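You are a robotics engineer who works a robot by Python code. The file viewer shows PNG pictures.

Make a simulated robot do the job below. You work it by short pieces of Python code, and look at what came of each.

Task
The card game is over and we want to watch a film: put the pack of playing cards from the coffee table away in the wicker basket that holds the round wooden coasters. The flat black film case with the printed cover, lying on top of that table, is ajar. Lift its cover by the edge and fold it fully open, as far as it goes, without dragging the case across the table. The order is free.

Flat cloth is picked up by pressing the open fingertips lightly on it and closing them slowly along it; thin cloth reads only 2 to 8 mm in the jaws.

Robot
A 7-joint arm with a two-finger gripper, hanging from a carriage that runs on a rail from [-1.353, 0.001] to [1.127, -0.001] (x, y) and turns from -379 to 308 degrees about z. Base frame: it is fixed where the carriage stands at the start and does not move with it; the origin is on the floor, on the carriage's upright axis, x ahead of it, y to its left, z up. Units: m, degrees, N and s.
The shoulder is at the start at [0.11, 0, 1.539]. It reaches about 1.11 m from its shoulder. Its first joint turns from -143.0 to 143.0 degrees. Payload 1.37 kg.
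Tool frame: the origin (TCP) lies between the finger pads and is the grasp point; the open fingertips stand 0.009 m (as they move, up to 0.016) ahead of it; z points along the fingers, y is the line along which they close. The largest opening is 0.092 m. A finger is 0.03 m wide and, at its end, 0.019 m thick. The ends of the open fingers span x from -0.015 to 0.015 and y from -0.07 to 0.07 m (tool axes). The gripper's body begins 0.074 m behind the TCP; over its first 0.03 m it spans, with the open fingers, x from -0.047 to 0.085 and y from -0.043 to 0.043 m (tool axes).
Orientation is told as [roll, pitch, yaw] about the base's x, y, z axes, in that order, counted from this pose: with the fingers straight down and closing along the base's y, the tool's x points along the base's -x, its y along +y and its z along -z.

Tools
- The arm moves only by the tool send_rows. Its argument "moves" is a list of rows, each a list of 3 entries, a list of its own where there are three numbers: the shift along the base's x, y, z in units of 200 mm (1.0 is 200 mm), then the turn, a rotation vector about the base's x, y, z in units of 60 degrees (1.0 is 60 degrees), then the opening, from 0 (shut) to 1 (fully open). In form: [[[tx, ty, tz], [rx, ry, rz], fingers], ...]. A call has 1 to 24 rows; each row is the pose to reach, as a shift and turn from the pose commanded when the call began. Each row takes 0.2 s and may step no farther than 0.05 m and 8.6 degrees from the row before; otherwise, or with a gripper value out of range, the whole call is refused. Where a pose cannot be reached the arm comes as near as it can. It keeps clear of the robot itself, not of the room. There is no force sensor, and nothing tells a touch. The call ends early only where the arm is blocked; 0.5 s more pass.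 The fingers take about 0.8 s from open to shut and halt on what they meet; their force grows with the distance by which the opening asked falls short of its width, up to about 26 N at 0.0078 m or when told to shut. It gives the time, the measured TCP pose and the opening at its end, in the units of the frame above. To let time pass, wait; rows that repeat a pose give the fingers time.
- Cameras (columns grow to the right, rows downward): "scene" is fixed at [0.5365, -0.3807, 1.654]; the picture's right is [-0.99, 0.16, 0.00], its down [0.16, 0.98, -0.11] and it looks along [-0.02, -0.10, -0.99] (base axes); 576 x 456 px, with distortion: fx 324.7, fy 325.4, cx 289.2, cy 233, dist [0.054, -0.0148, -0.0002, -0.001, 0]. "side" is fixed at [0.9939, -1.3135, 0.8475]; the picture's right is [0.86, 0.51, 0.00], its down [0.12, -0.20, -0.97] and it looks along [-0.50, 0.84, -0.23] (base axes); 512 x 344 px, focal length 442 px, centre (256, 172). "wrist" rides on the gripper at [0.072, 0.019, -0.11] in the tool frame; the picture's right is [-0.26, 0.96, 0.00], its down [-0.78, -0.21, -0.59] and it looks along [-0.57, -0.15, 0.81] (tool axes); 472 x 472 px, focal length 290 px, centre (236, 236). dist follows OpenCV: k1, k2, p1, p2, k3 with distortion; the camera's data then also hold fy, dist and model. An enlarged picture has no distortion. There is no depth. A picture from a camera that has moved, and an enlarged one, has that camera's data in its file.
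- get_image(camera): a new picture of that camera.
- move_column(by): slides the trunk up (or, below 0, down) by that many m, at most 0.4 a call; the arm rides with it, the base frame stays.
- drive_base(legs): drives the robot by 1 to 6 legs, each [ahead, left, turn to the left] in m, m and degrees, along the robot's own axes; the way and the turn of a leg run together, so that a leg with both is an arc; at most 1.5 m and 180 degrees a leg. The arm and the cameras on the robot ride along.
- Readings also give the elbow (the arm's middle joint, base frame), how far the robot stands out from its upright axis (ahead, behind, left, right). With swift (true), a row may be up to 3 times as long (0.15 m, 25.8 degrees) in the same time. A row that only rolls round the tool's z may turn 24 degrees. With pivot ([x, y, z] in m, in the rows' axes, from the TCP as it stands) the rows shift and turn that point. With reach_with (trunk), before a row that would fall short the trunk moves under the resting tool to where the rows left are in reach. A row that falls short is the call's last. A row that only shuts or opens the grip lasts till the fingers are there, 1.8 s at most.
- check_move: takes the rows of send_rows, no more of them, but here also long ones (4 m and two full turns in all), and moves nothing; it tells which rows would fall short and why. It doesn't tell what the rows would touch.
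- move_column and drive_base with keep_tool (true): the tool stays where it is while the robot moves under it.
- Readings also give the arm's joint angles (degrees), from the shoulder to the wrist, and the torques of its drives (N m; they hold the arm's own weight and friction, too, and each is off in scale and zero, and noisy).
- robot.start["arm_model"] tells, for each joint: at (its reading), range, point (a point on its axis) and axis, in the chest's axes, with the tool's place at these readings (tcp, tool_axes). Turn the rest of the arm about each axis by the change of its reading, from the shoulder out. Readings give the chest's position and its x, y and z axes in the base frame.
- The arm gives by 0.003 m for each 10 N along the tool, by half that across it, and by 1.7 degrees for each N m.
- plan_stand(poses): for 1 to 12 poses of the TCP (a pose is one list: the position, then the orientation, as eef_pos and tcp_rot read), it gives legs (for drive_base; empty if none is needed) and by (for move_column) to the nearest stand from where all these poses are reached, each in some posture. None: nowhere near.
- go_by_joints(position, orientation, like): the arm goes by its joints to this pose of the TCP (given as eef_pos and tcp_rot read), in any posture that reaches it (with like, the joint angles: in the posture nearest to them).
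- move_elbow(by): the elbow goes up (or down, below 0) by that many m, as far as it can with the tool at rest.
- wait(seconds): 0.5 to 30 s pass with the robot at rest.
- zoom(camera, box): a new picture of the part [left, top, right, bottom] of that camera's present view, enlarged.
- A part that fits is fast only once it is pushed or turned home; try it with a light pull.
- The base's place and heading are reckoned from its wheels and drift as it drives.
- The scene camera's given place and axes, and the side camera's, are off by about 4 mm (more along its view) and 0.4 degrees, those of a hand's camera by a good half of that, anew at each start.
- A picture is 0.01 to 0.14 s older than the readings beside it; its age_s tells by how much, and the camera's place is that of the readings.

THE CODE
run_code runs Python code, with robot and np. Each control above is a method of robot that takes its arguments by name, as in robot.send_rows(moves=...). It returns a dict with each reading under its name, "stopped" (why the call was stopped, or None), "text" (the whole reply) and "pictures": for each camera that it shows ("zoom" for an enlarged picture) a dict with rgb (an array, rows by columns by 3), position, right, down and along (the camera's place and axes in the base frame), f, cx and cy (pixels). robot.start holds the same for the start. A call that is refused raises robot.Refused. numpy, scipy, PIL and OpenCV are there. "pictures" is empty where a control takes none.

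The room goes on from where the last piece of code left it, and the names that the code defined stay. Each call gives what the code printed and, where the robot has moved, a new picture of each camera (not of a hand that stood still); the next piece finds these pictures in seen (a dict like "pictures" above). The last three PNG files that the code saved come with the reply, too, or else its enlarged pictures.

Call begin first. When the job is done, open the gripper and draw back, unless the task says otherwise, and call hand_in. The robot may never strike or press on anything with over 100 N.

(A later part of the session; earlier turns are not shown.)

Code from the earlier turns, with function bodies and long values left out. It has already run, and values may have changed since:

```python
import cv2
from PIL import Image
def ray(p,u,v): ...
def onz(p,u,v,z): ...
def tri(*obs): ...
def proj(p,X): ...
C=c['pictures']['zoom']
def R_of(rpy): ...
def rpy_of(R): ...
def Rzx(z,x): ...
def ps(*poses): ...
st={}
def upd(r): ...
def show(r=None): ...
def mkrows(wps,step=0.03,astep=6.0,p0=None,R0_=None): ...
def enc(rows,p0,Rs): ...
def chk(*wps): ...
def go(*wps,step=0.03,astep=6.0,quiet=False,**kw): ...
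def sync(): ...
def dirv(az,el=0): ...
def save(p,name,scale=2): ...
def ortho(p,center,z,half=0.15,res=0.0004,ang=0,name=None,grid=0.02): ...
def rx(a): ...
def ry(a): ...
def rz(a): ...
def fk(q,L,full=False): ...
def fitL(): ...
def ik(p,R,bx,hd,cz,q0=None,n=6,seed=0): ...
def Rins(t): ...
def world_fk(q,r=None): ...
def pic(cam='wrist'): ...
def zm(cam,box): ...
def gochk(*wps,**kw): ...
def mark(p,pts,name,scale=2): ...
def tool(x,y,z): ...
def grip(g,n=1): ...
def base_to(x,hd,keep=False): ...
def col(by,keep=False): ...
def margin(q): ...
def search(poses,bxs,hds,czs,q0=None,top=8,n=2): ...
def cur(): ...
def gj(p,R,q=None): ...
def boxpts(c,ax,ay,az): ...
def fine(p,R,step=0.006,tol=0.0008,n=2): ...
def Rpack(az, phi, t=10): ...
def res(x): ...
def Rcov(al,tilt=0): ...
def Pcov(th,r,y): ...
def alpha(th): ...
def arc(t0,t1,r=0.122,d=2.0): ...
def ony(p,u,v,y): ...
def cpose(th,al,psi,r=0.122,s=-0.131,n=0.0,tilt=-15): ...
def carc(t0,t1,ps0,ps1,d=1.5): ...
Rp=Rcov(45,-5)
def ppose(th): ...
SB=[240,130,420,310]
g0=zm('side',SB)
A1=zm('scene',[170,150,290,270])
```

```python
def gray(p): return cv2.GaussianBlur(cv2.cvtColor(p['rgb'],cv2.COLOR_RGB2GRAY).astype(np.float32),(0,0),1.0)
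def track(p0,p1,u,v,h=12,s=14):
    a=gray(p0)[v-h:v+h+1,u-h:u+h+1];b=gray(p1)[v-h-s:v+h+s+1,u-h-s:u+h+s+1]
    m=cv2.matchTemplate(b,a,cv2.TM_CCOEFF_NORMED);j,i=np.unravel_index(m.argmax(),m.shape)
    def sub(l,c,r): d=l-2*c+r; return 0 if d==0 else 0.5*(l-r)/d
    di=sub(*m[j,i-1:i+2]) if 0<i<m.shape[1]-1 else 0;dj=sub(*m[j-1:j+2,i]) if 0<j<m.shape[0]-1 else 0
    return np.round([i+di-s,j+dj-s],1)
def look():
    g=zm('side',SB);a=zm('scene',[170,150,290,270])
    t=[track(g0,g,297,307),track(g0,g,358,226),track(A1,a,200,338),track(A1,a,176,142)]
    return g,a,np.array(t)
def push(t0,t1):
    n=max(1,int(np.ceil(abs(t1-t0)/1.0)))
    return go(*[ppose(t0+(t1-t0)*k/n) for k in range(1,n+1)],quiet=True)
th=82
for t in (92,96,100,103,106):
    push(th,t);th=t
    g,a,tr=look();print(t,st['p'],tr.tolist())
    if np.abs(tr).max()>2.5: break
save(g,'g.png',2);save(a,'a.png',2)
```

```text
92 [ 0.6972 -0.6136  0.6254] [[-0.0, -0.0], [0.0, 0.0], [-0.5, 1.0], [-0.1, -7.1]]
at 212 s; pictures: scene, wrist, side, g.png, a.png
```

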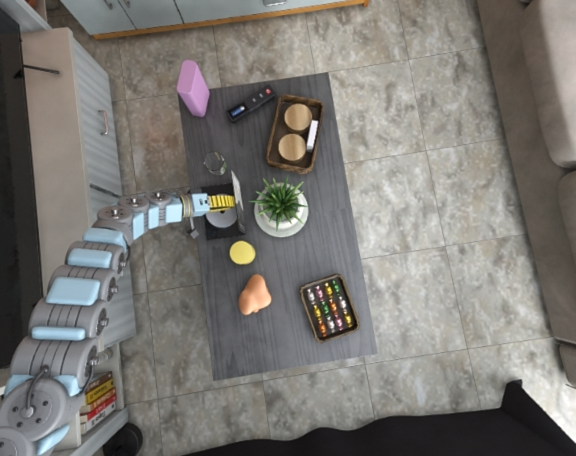

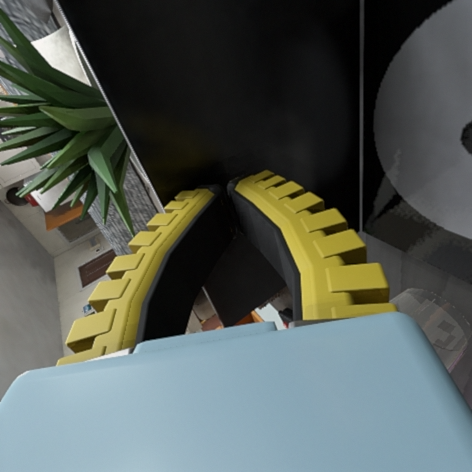

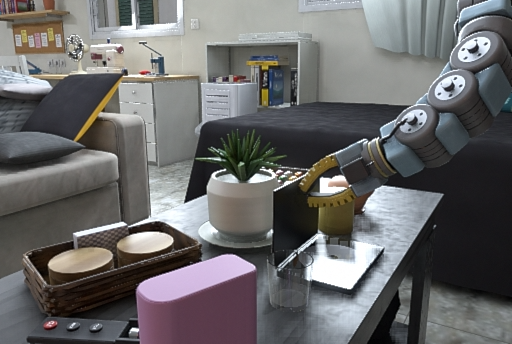

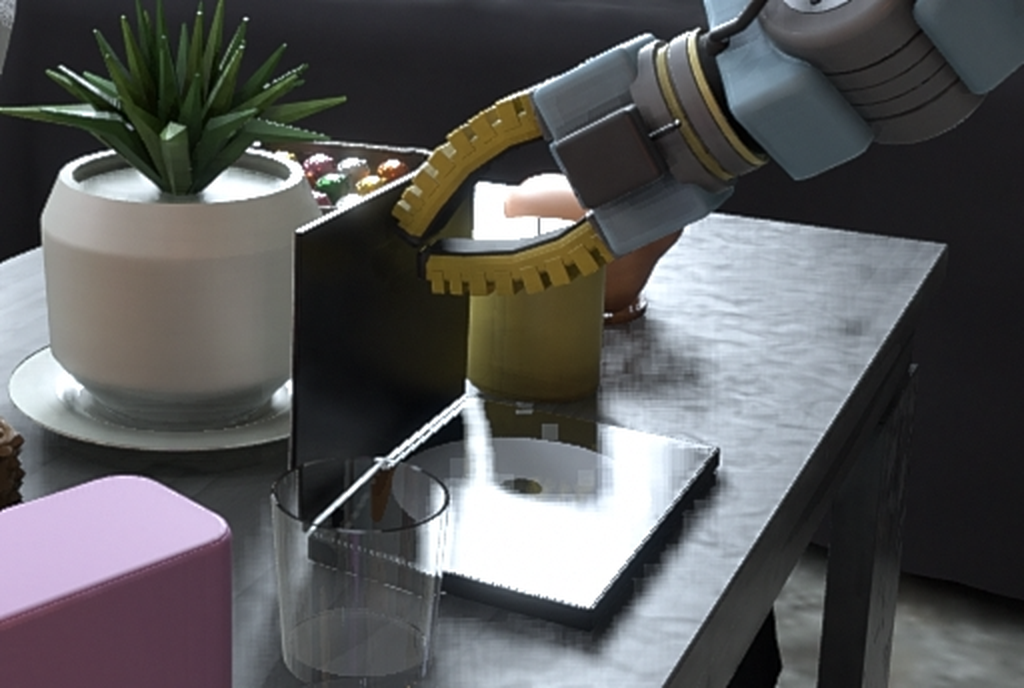

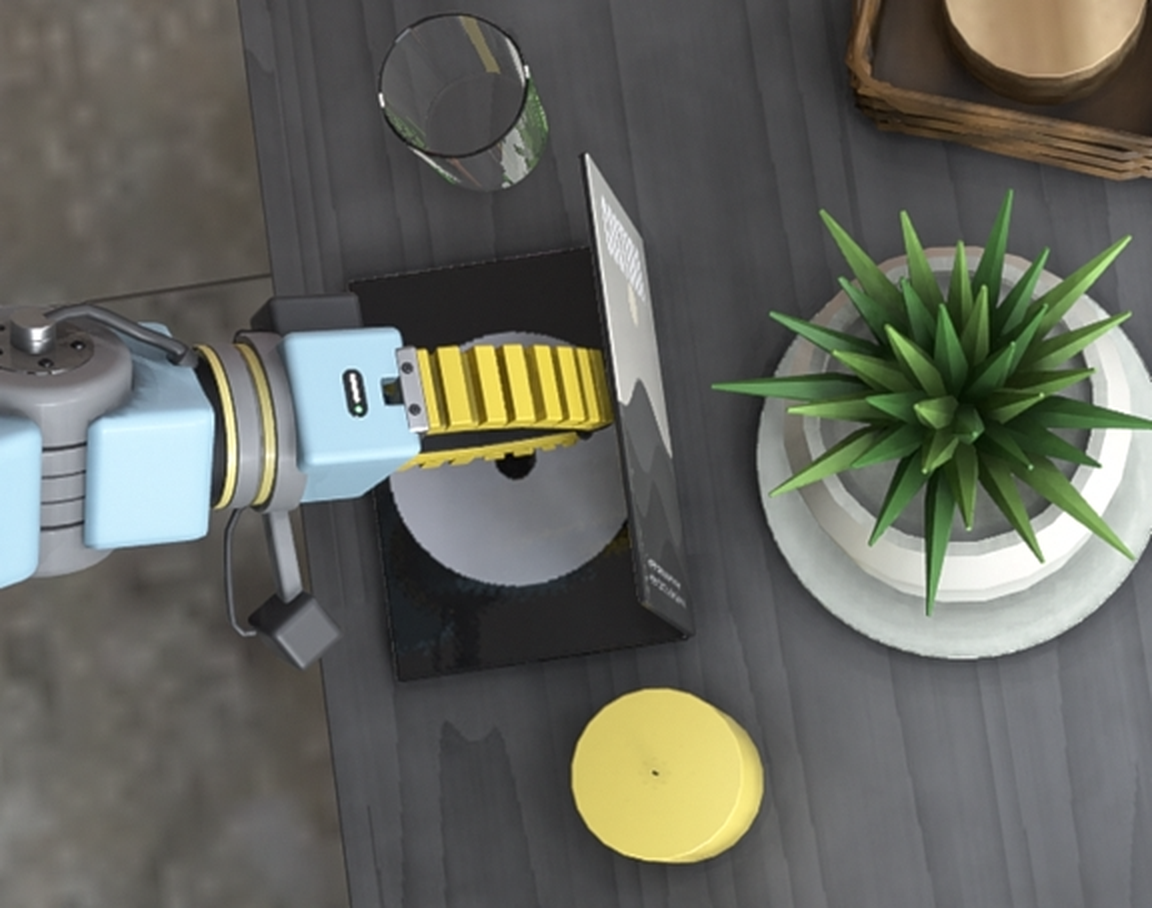

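```python
def look():
    g=zm('side',SB);a=zm('scene',[170,150,290,270])
    t=[track(g0,g,297,307),track(g0,g,358,226),track(A1,a,200,338)]
    return g,a,np.array(t)
for t in (96,100,103,106,109):
    push(th,t);th=t
    g,a,tr=look();print(t,st['p'],tr.tolist())
    if np.abs(tr).max()>2.5: break
save(g,'g.png',2);save(a,'a.png',2)
```

```text
96 [ 0.6884 -0.6131  0.6259] [[-0.0, -0.0], [-0.1, -0.0], [-0.5, 1.0]]
100 [ 0.6804 -0.6157  0.6254] [[-0.1, -0.1], [-0.1, -0.1], [-0.1, -0.1]]
103 [ 0.6741 -0.6139  0.6252] [[-0.1, -0.0], [-0.1, -0.0], [-0.0, -0.1]]
106 [ 0.6689 -0.6136  0.6242] [[-0.1, -0.0], [-0.1, -0.1], [0.1, -0.1]]
109 [ 0.664  -0.6131  0.6228] [[-0.2, -0.1], [-0.2, -0.1], [0.1, -0.1]]
at 218 s; pictures: scene, wrist, side, g.png, a.png
```

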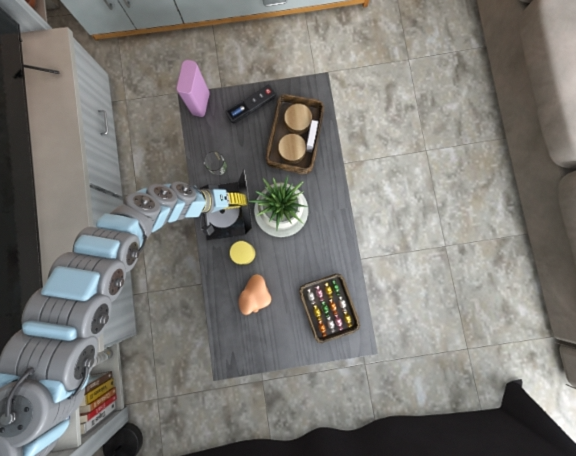

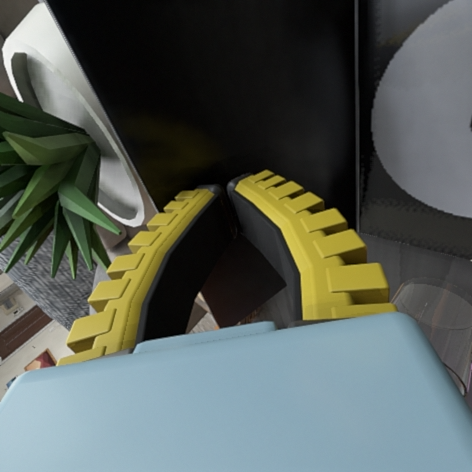

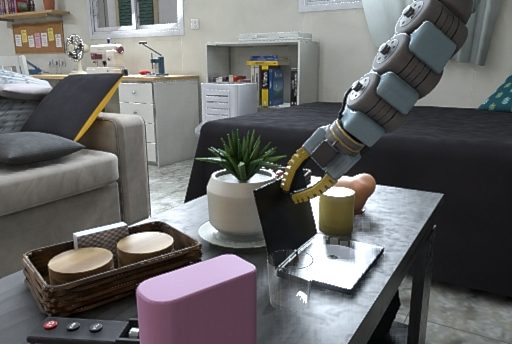

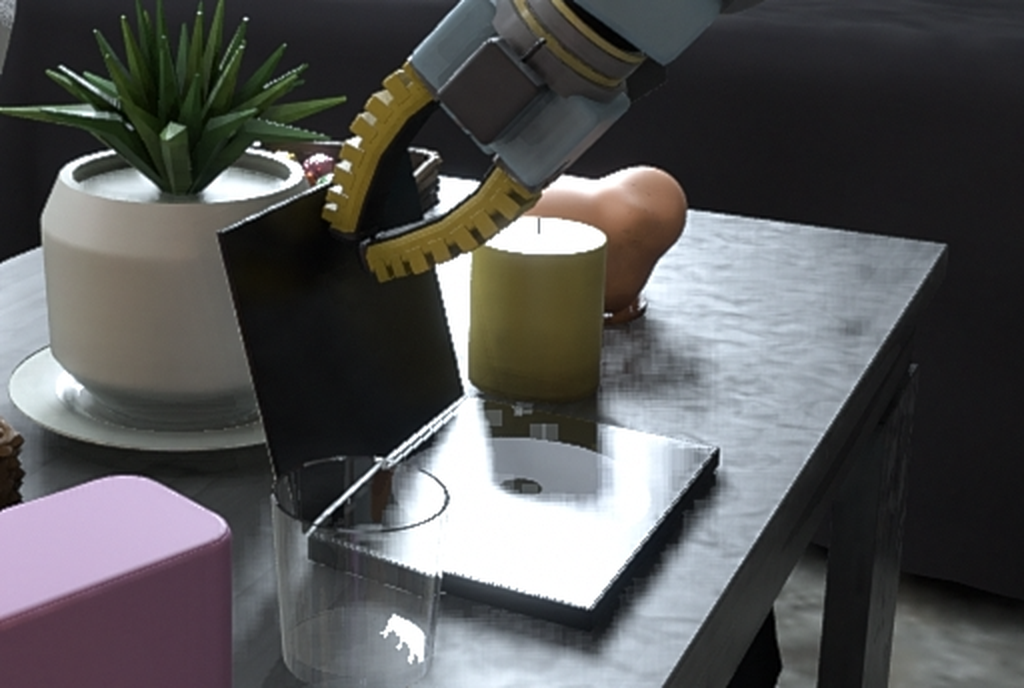

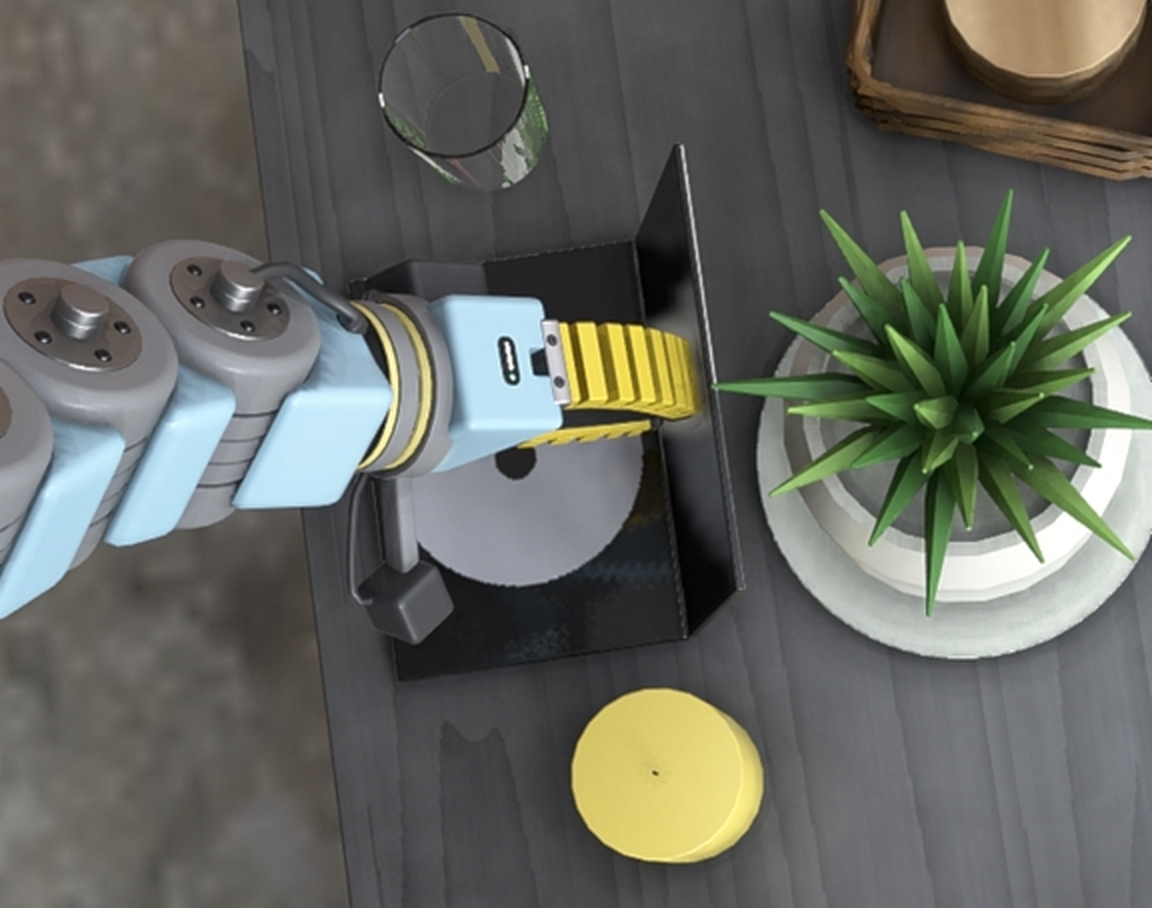

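```python
def ppose(th):
    al=np.interp(th,[109,113,125],[49,42,38]);de=np.radians(al-(th-90))
    nn=0.015*np.cos(de)+0.022*np.sin(de)+0.003
    rr=0.1236-0.0002*(th-90)-(-0.015*np.sin(de)+0.022*np.cos(de))
    return cpose(th,al,-0.2,r=rr,s=-0.095-np.interp(th,[109,113],[0,0.004]),n=-nn,tilt=-3)
def cov_angle(g,u,v):
    X=ony(g,u,v,-0.712);return X,np.degrees(np.arctan2(X[2]-0.5195,X[0]-0.6715))
print(cov_angle(g0,149,117),cov_angle(g,109.5,116.5))
print(ppose(109)[0],st['cp'])
print(chk(ppose(113),ppose(118),ppose(123)))
def look():
    g=zm('side',SB);a=zm('scene',[170,150,290,270])
    t=[track(g0,g,297,307),track(g0,g,358,226),track(A1,a,200,338),track(A1,a,480,210,h=30)]
    return g,a,np.array(t)
for t in (111,113,115,117):
    push(th,t);th=t
    g,a,tr=look();print(t,st['p'],tr.tolist())
    if np.abs(tr).max()>1.8: break
save(g,'g.png',2);save(a,'a.png',2)
```

```text
(array([ 0.67  , -0.712 ,  0.6512]), np.float64(90.6515251020407)) (array([ 0.6313, -0.712 ,  0.6459]), np.float64(107.65217218598872))
[ 0.6634 -0.614   0.6236] [ 0.6635 -0.614   0.6236]
every row is in reach
111 [ 0.6604 -0.6166  0.6208] [[-0.2, -0.1], [-0.2, -0.1], [0.1, -0.1], [-0.0, 0.0]]
113 [ 0.6559 -0.6173  0.6184] [[-0.2, -0.1], [-0.1, -0.0], [0.3, -0.1], [-0.0, 0.0]]
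115 [ 0.6522 -0.6186  0.6144] [[-1.5, -1.6], [-2.7, -0.8], [2.0, -0.2], [-0.0, 0.0]]
at 220 s; pictures: scene, wrist, side, g.png, a.png
```

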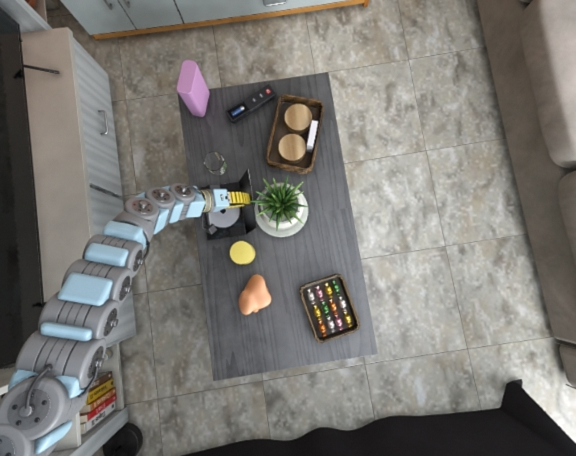

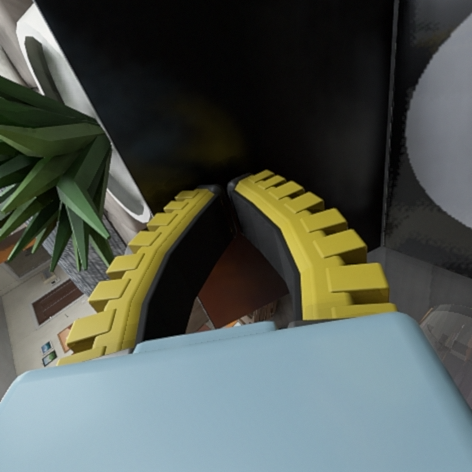

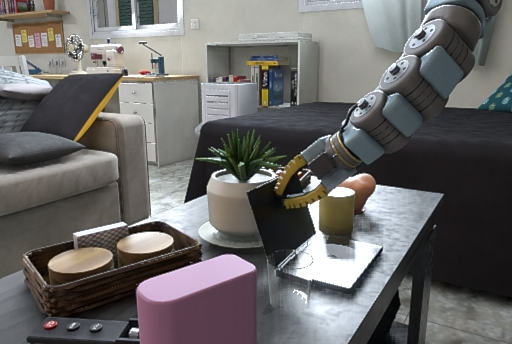

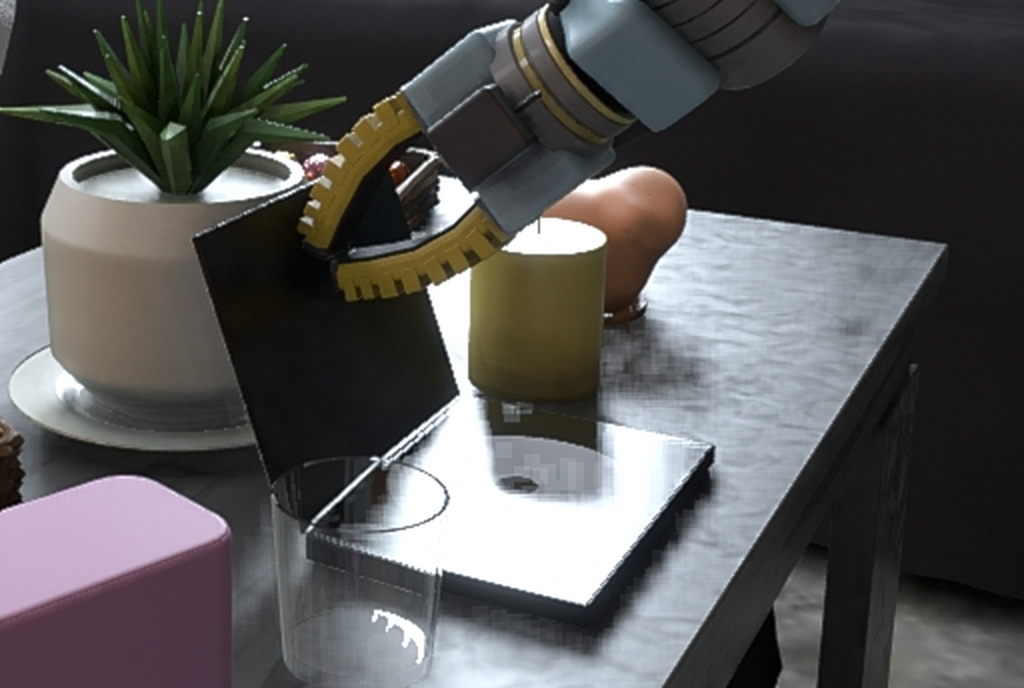

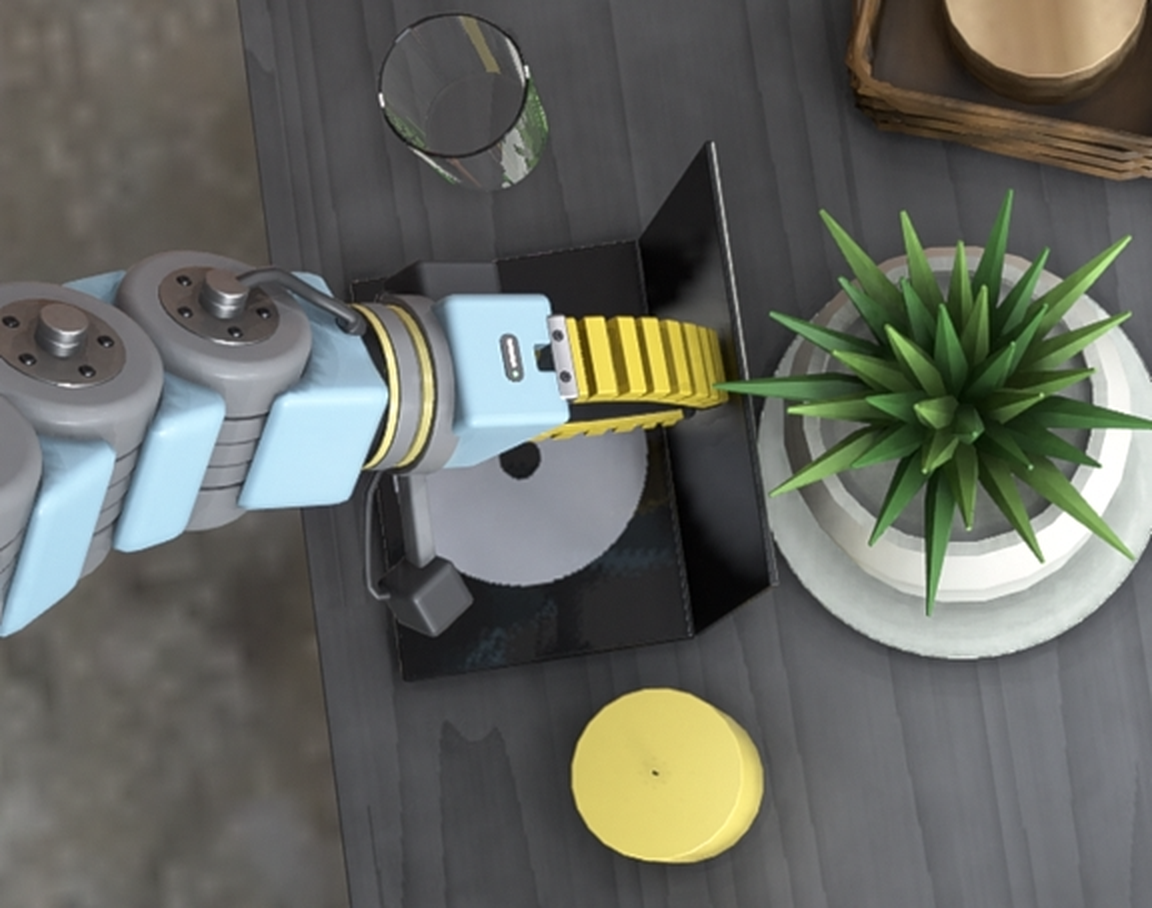

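```python
ZB=[235,170,385,300]
h0=zm('side',ZB)
p,R=ppose(116.5)
go((p-[0,0,0.0012],R),step=0.001)
g,a,tr=look();print(tr.tolist())
h1=zm('side',ZB)
save(h0,'h0.png',2);save(h1,'h1.png',2);save(a,'a.png',2)
for nm,(u,v) in {'tip':(55,49)}.items(): pass
```

```text
t 221.6 pos [0.65, -0.6161, 0.6125] rot [-49.1, -1.8, -87.9] grip 0.004 stopped None
  q [83.5, 24.8, -18.7, -8.3, -79.9, -17.5, 33.3] elbow [0.8976, -0.4649, 0.9423] base [1.09, -0.0005, -64.9] trunk [-0.195, 0.386]
[[-3.0, -4.5], [-4.1, -3.0], [2.3, -0.4], [-0.0, 0.0]]
at 222 s; pictures: scene, wrist, side, h0.png, h1.png, a.png
```

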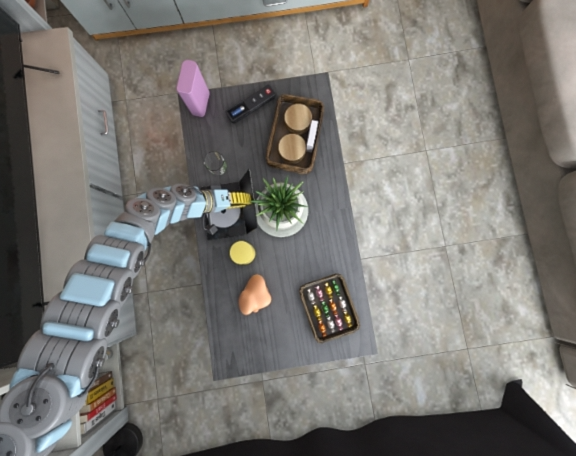

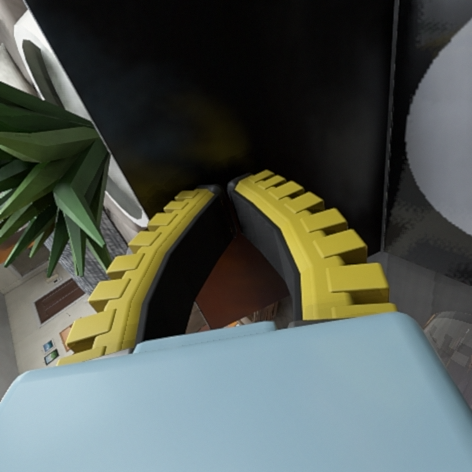

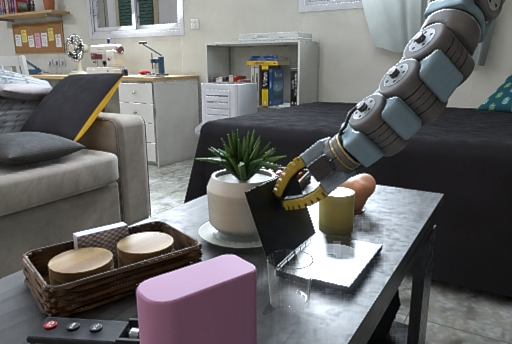

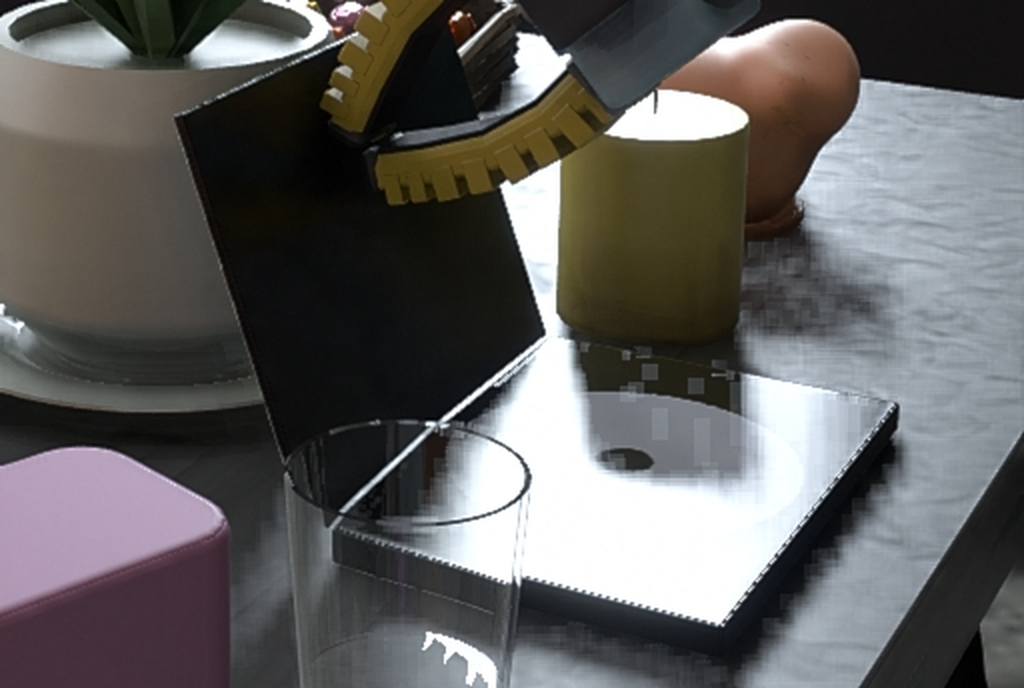

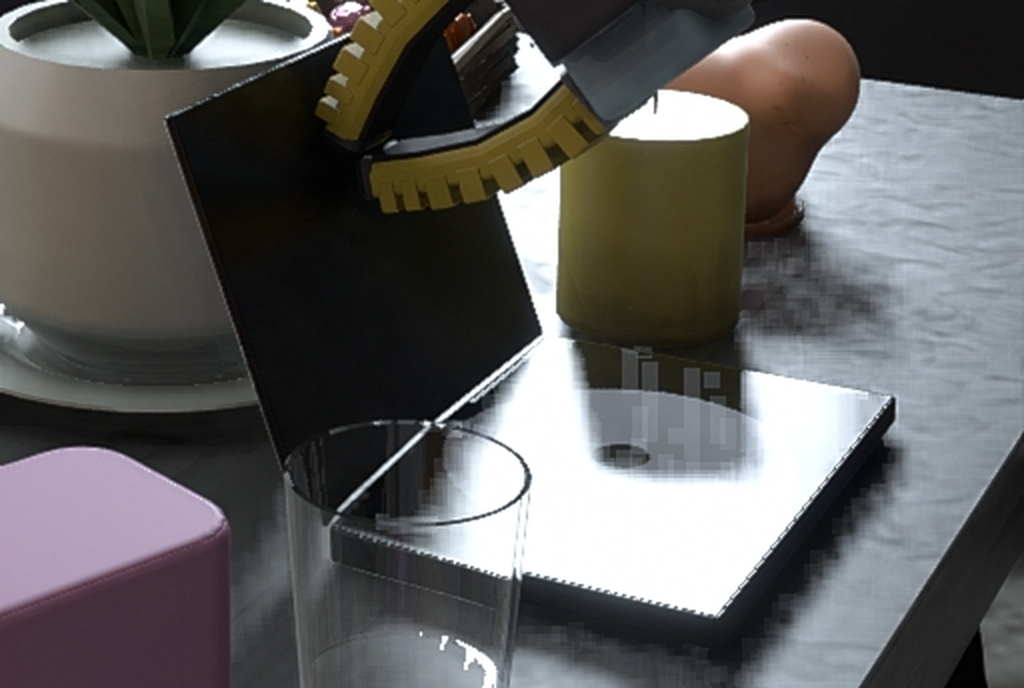

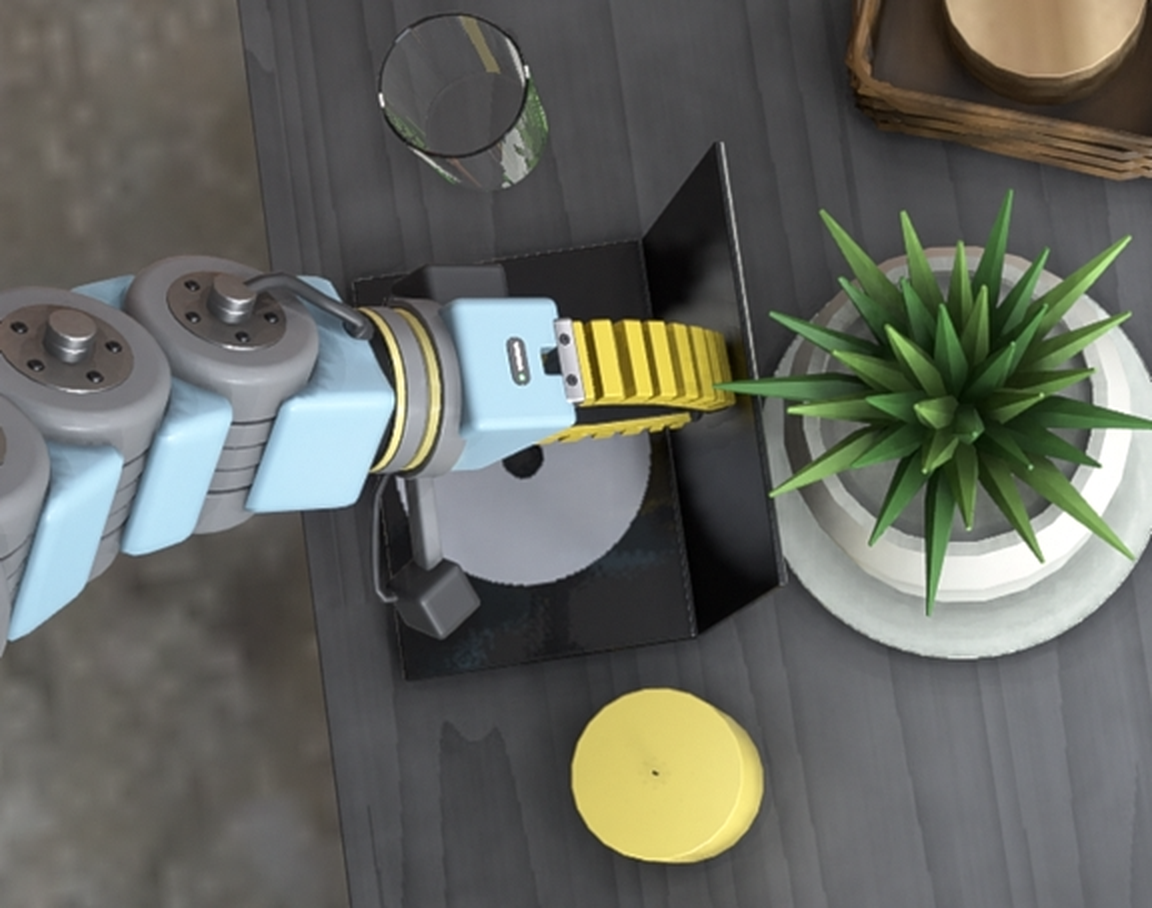

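```python
go(*[ppose(t) for t in np.arange(116,110.9,-0.5)])
p,R=ppose(111)
gochk((p+[0.03,0,0.006],R),(p+[0.10,0,0.04],R),step=0.008)
g,a,tr=look();print(tr.tolist())
h2=zm('side',ZB);save(h2,'h2.png',2);save(a,'a.png',2)
```

```text
t 224.3 pos [0.6618, -0.6156, 0.6196] rot [-44.7, -1.8, -88.0] grip 0.004 stopped None
  q [84.0, 27.0, -19.8, -10.4, -72.9, -16.1, 33.9] elbow [0.8935, -0.4691, 0.9781] base [1.09, -0.0005, -64.9] trunk [-0.195, 0.386]
t 227.5 pos [0.7612, -0.617, 0.66] rot [-44.6, -2.0, -87.8] grip 0.004 stopped None
  q [89.3, 31.4, -33.9, -13.8, -55.8, -17.4, 44.3] elbow [0.9685, -0.4775, 1.0296] base [1.09, -0.0005, -64.9] trunk [-0.195, 0.386]
[[-5.2, -2.4], [-5.9, -1.1], [5.6, 0.2], [-0.0, 0.0]]
at 227 s; pictures: scene, wrist, side, h2.png, a.png
```

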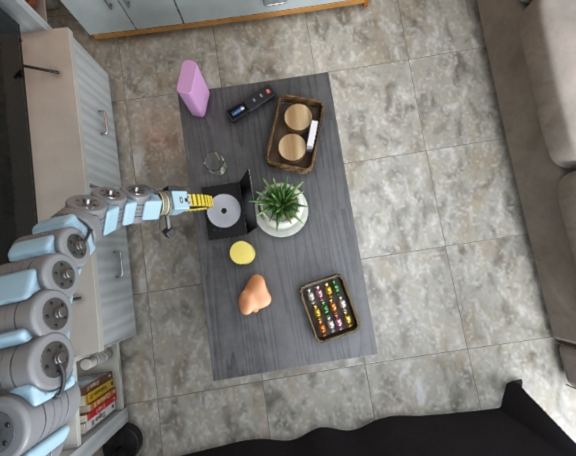

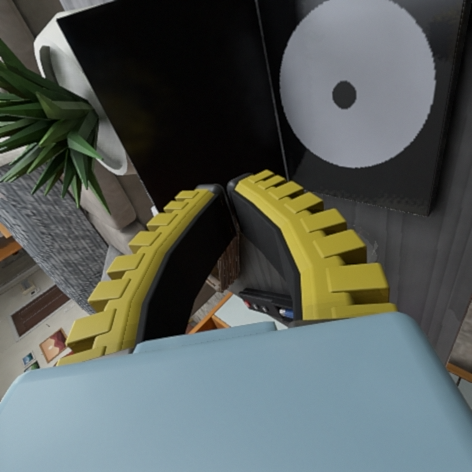

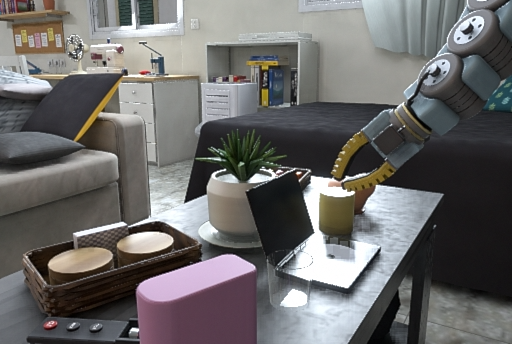

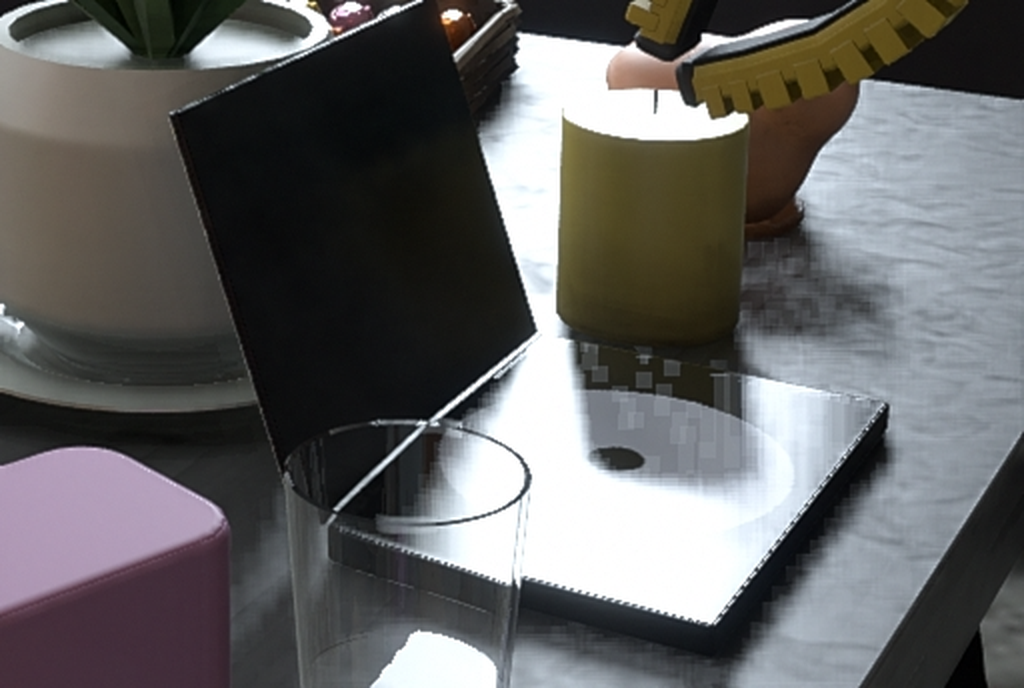

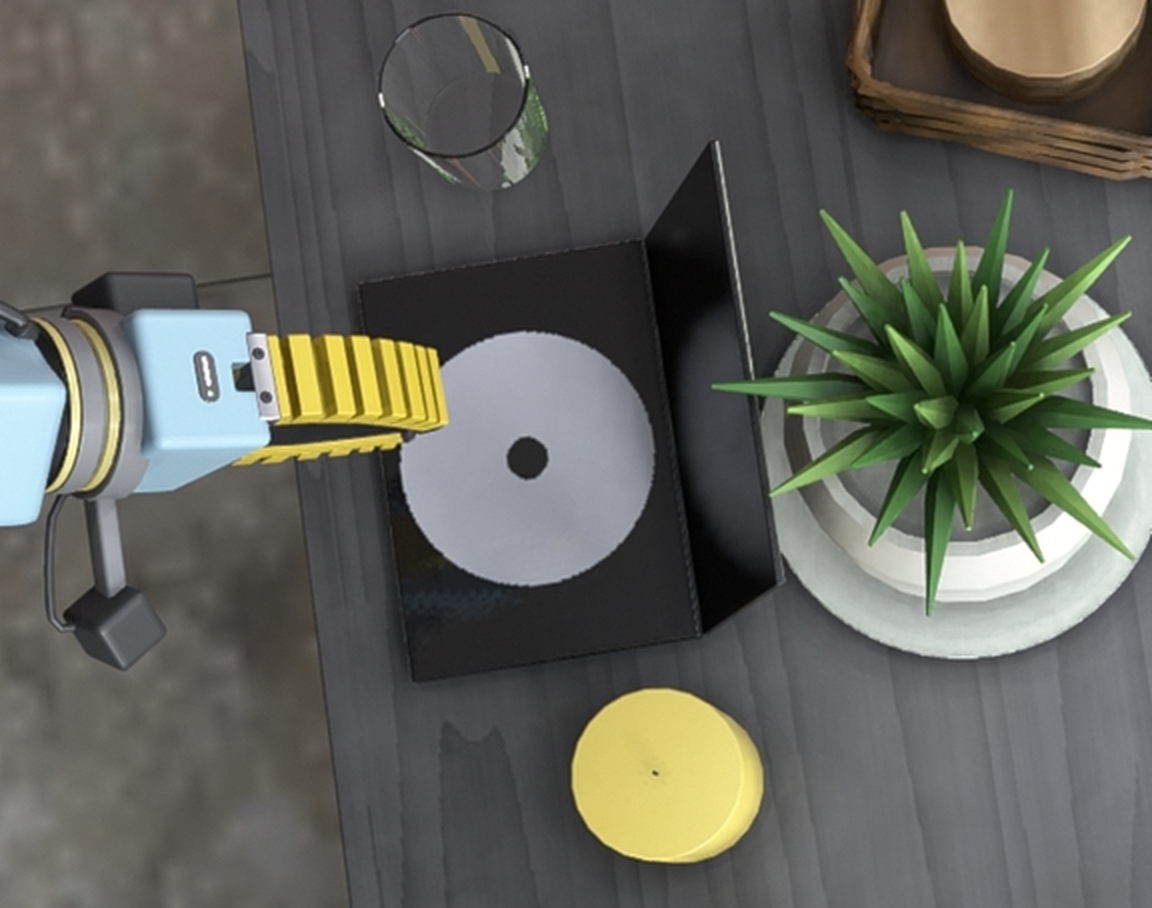

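```python
ok=col(0.25)
if st['p'][2]>0.8:
    grip(1.0)
    base_to(1.09,-52)
r=upd(robot.wait(seconds=5));show()
h3=zm('side',ZB)
print('tip drift',track(h2,h3,88,58),'tray',track(h2,h3,358,313))
X=ony(h3,86.5,57.5,-0.712);Y=ony(h3,163,261,-0.712);print(X,Y,np.degrees(np.arctan2(X[2]-Y[2],X[0]-Y[0])))
now=zm('scene',[160,50,400,390])
df=np.abs(now['rgb'].astype(int)-C['rgb'].astype(int)).max(2)
Image.fromarray(np.hstack([now['rgb'],np.repeat(np.clip(df*4,0,255).astype(np.uint8)[...,None],3,2)])).save('d.png')
save(zm('scene',[250,85,340,180]),'b.png',1)
```

```text
t 231.1 pos [0.7616, -0.6171, 0.9091] rot [-44.6, -2.0, -88.0] grip 0.004 stopped None
  q [88.8, 31.2, -33.3, -13.8, -56.5, -17.4, 44.5] elbow [0.9649, -0.4816, 1.2778] base [1.09, -0.0005, -64.9] trunk [-0.445, 0.136]
t 232.2 pos [0.7603, -0.6158, 0.9096] rot [-44.6, -2.0, -87.9] grip 0.0918 stopped None
  q [88.8, 31.4, -33.5, -13.9, -56.1, -17.3, 44.5] elbow [0.9658, -0.4788, 1.2789] base [1.09, -0.0005, -64.9] trunk [-0.445, 0.136]
t 233.5 pos [0.9027, -0.6728, 0.9096] rot [-44.6, -2.1, -75.3] grip 0.0918 stopped None
  q [88.8, 31.4, -33.5, -13.9, -56.1, -17.3, 44.5] elbow [1.0726, -0.4968, 1.2786] base [1.0888, -0.0048, -52.0] trunk [-0.443, 0.138]
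t 238.5 pos [0.903, -0.6729, 0.9097] rot [-44.6, -2.1, -75.3] grip 0.0918 stopped None
  q [88.8, 31.4, -33.5, -13.9, -56.0, -17.3, 44.5] elbow [1.0726, -0.4968, 1.2786] base [1.0888, -0.0048, -52.0] trunk [-0.443, 0.138]
tip drift [ 0.1 -0. ] tray [-0. -0.]
[ 0.6169 -0.712   0.6424] [ 0.6731 -0.712   0.517 ] 114.13634494903404
at 239 s; pictures: scene, wrist, side, d.png, b.png
```

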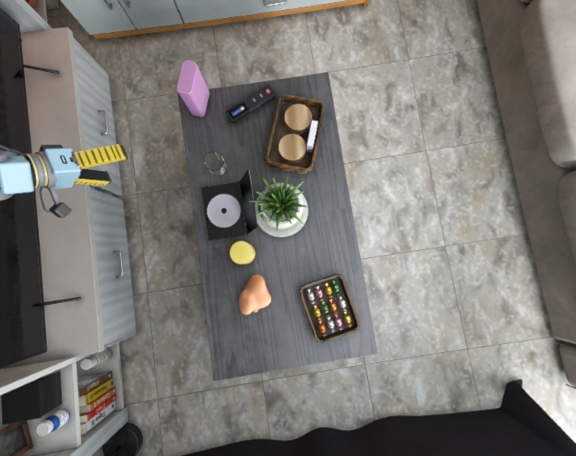

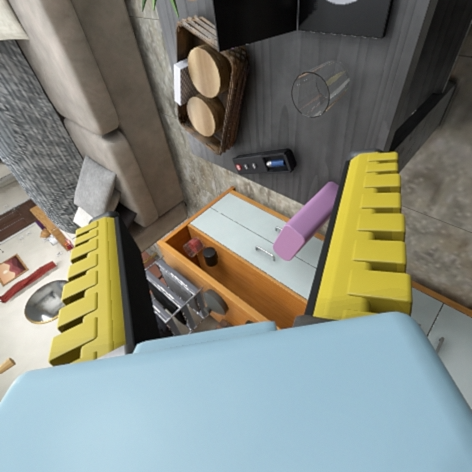

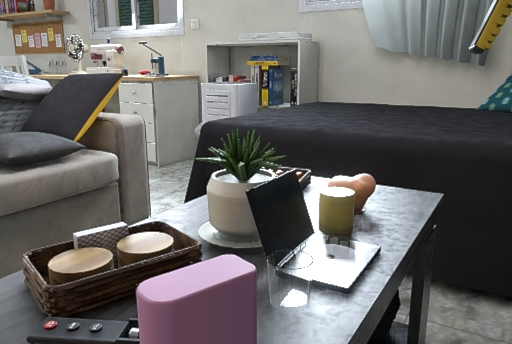

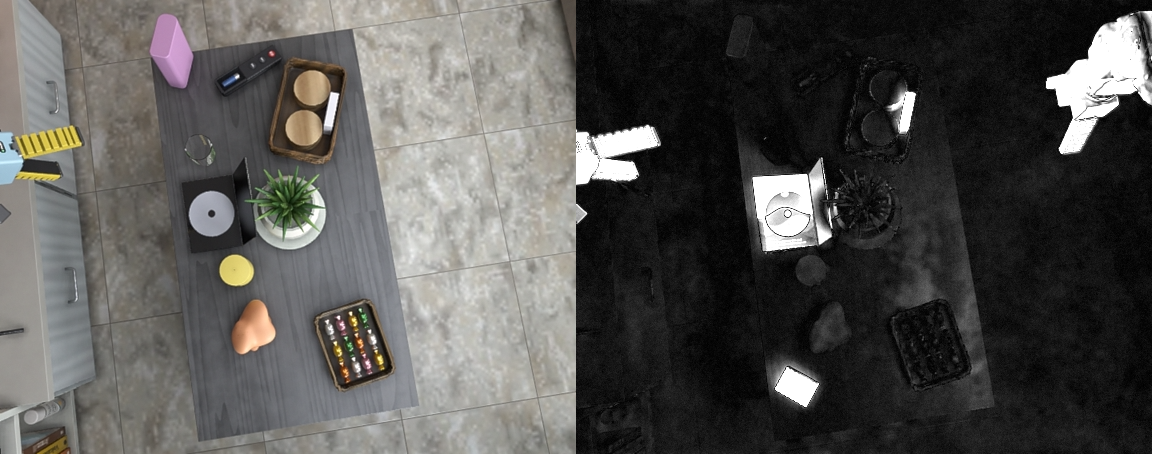

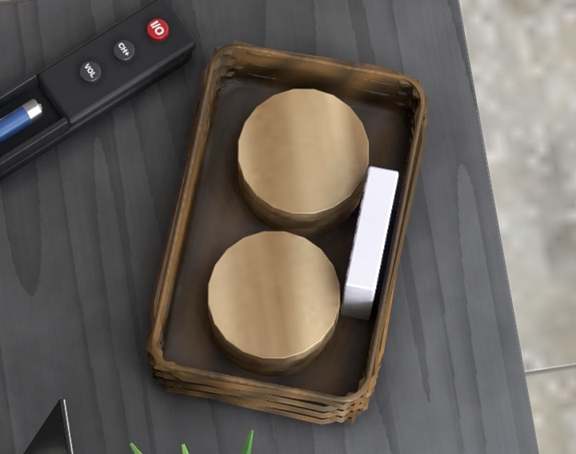

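Request:
hand_in()

```text
Handed in.
```

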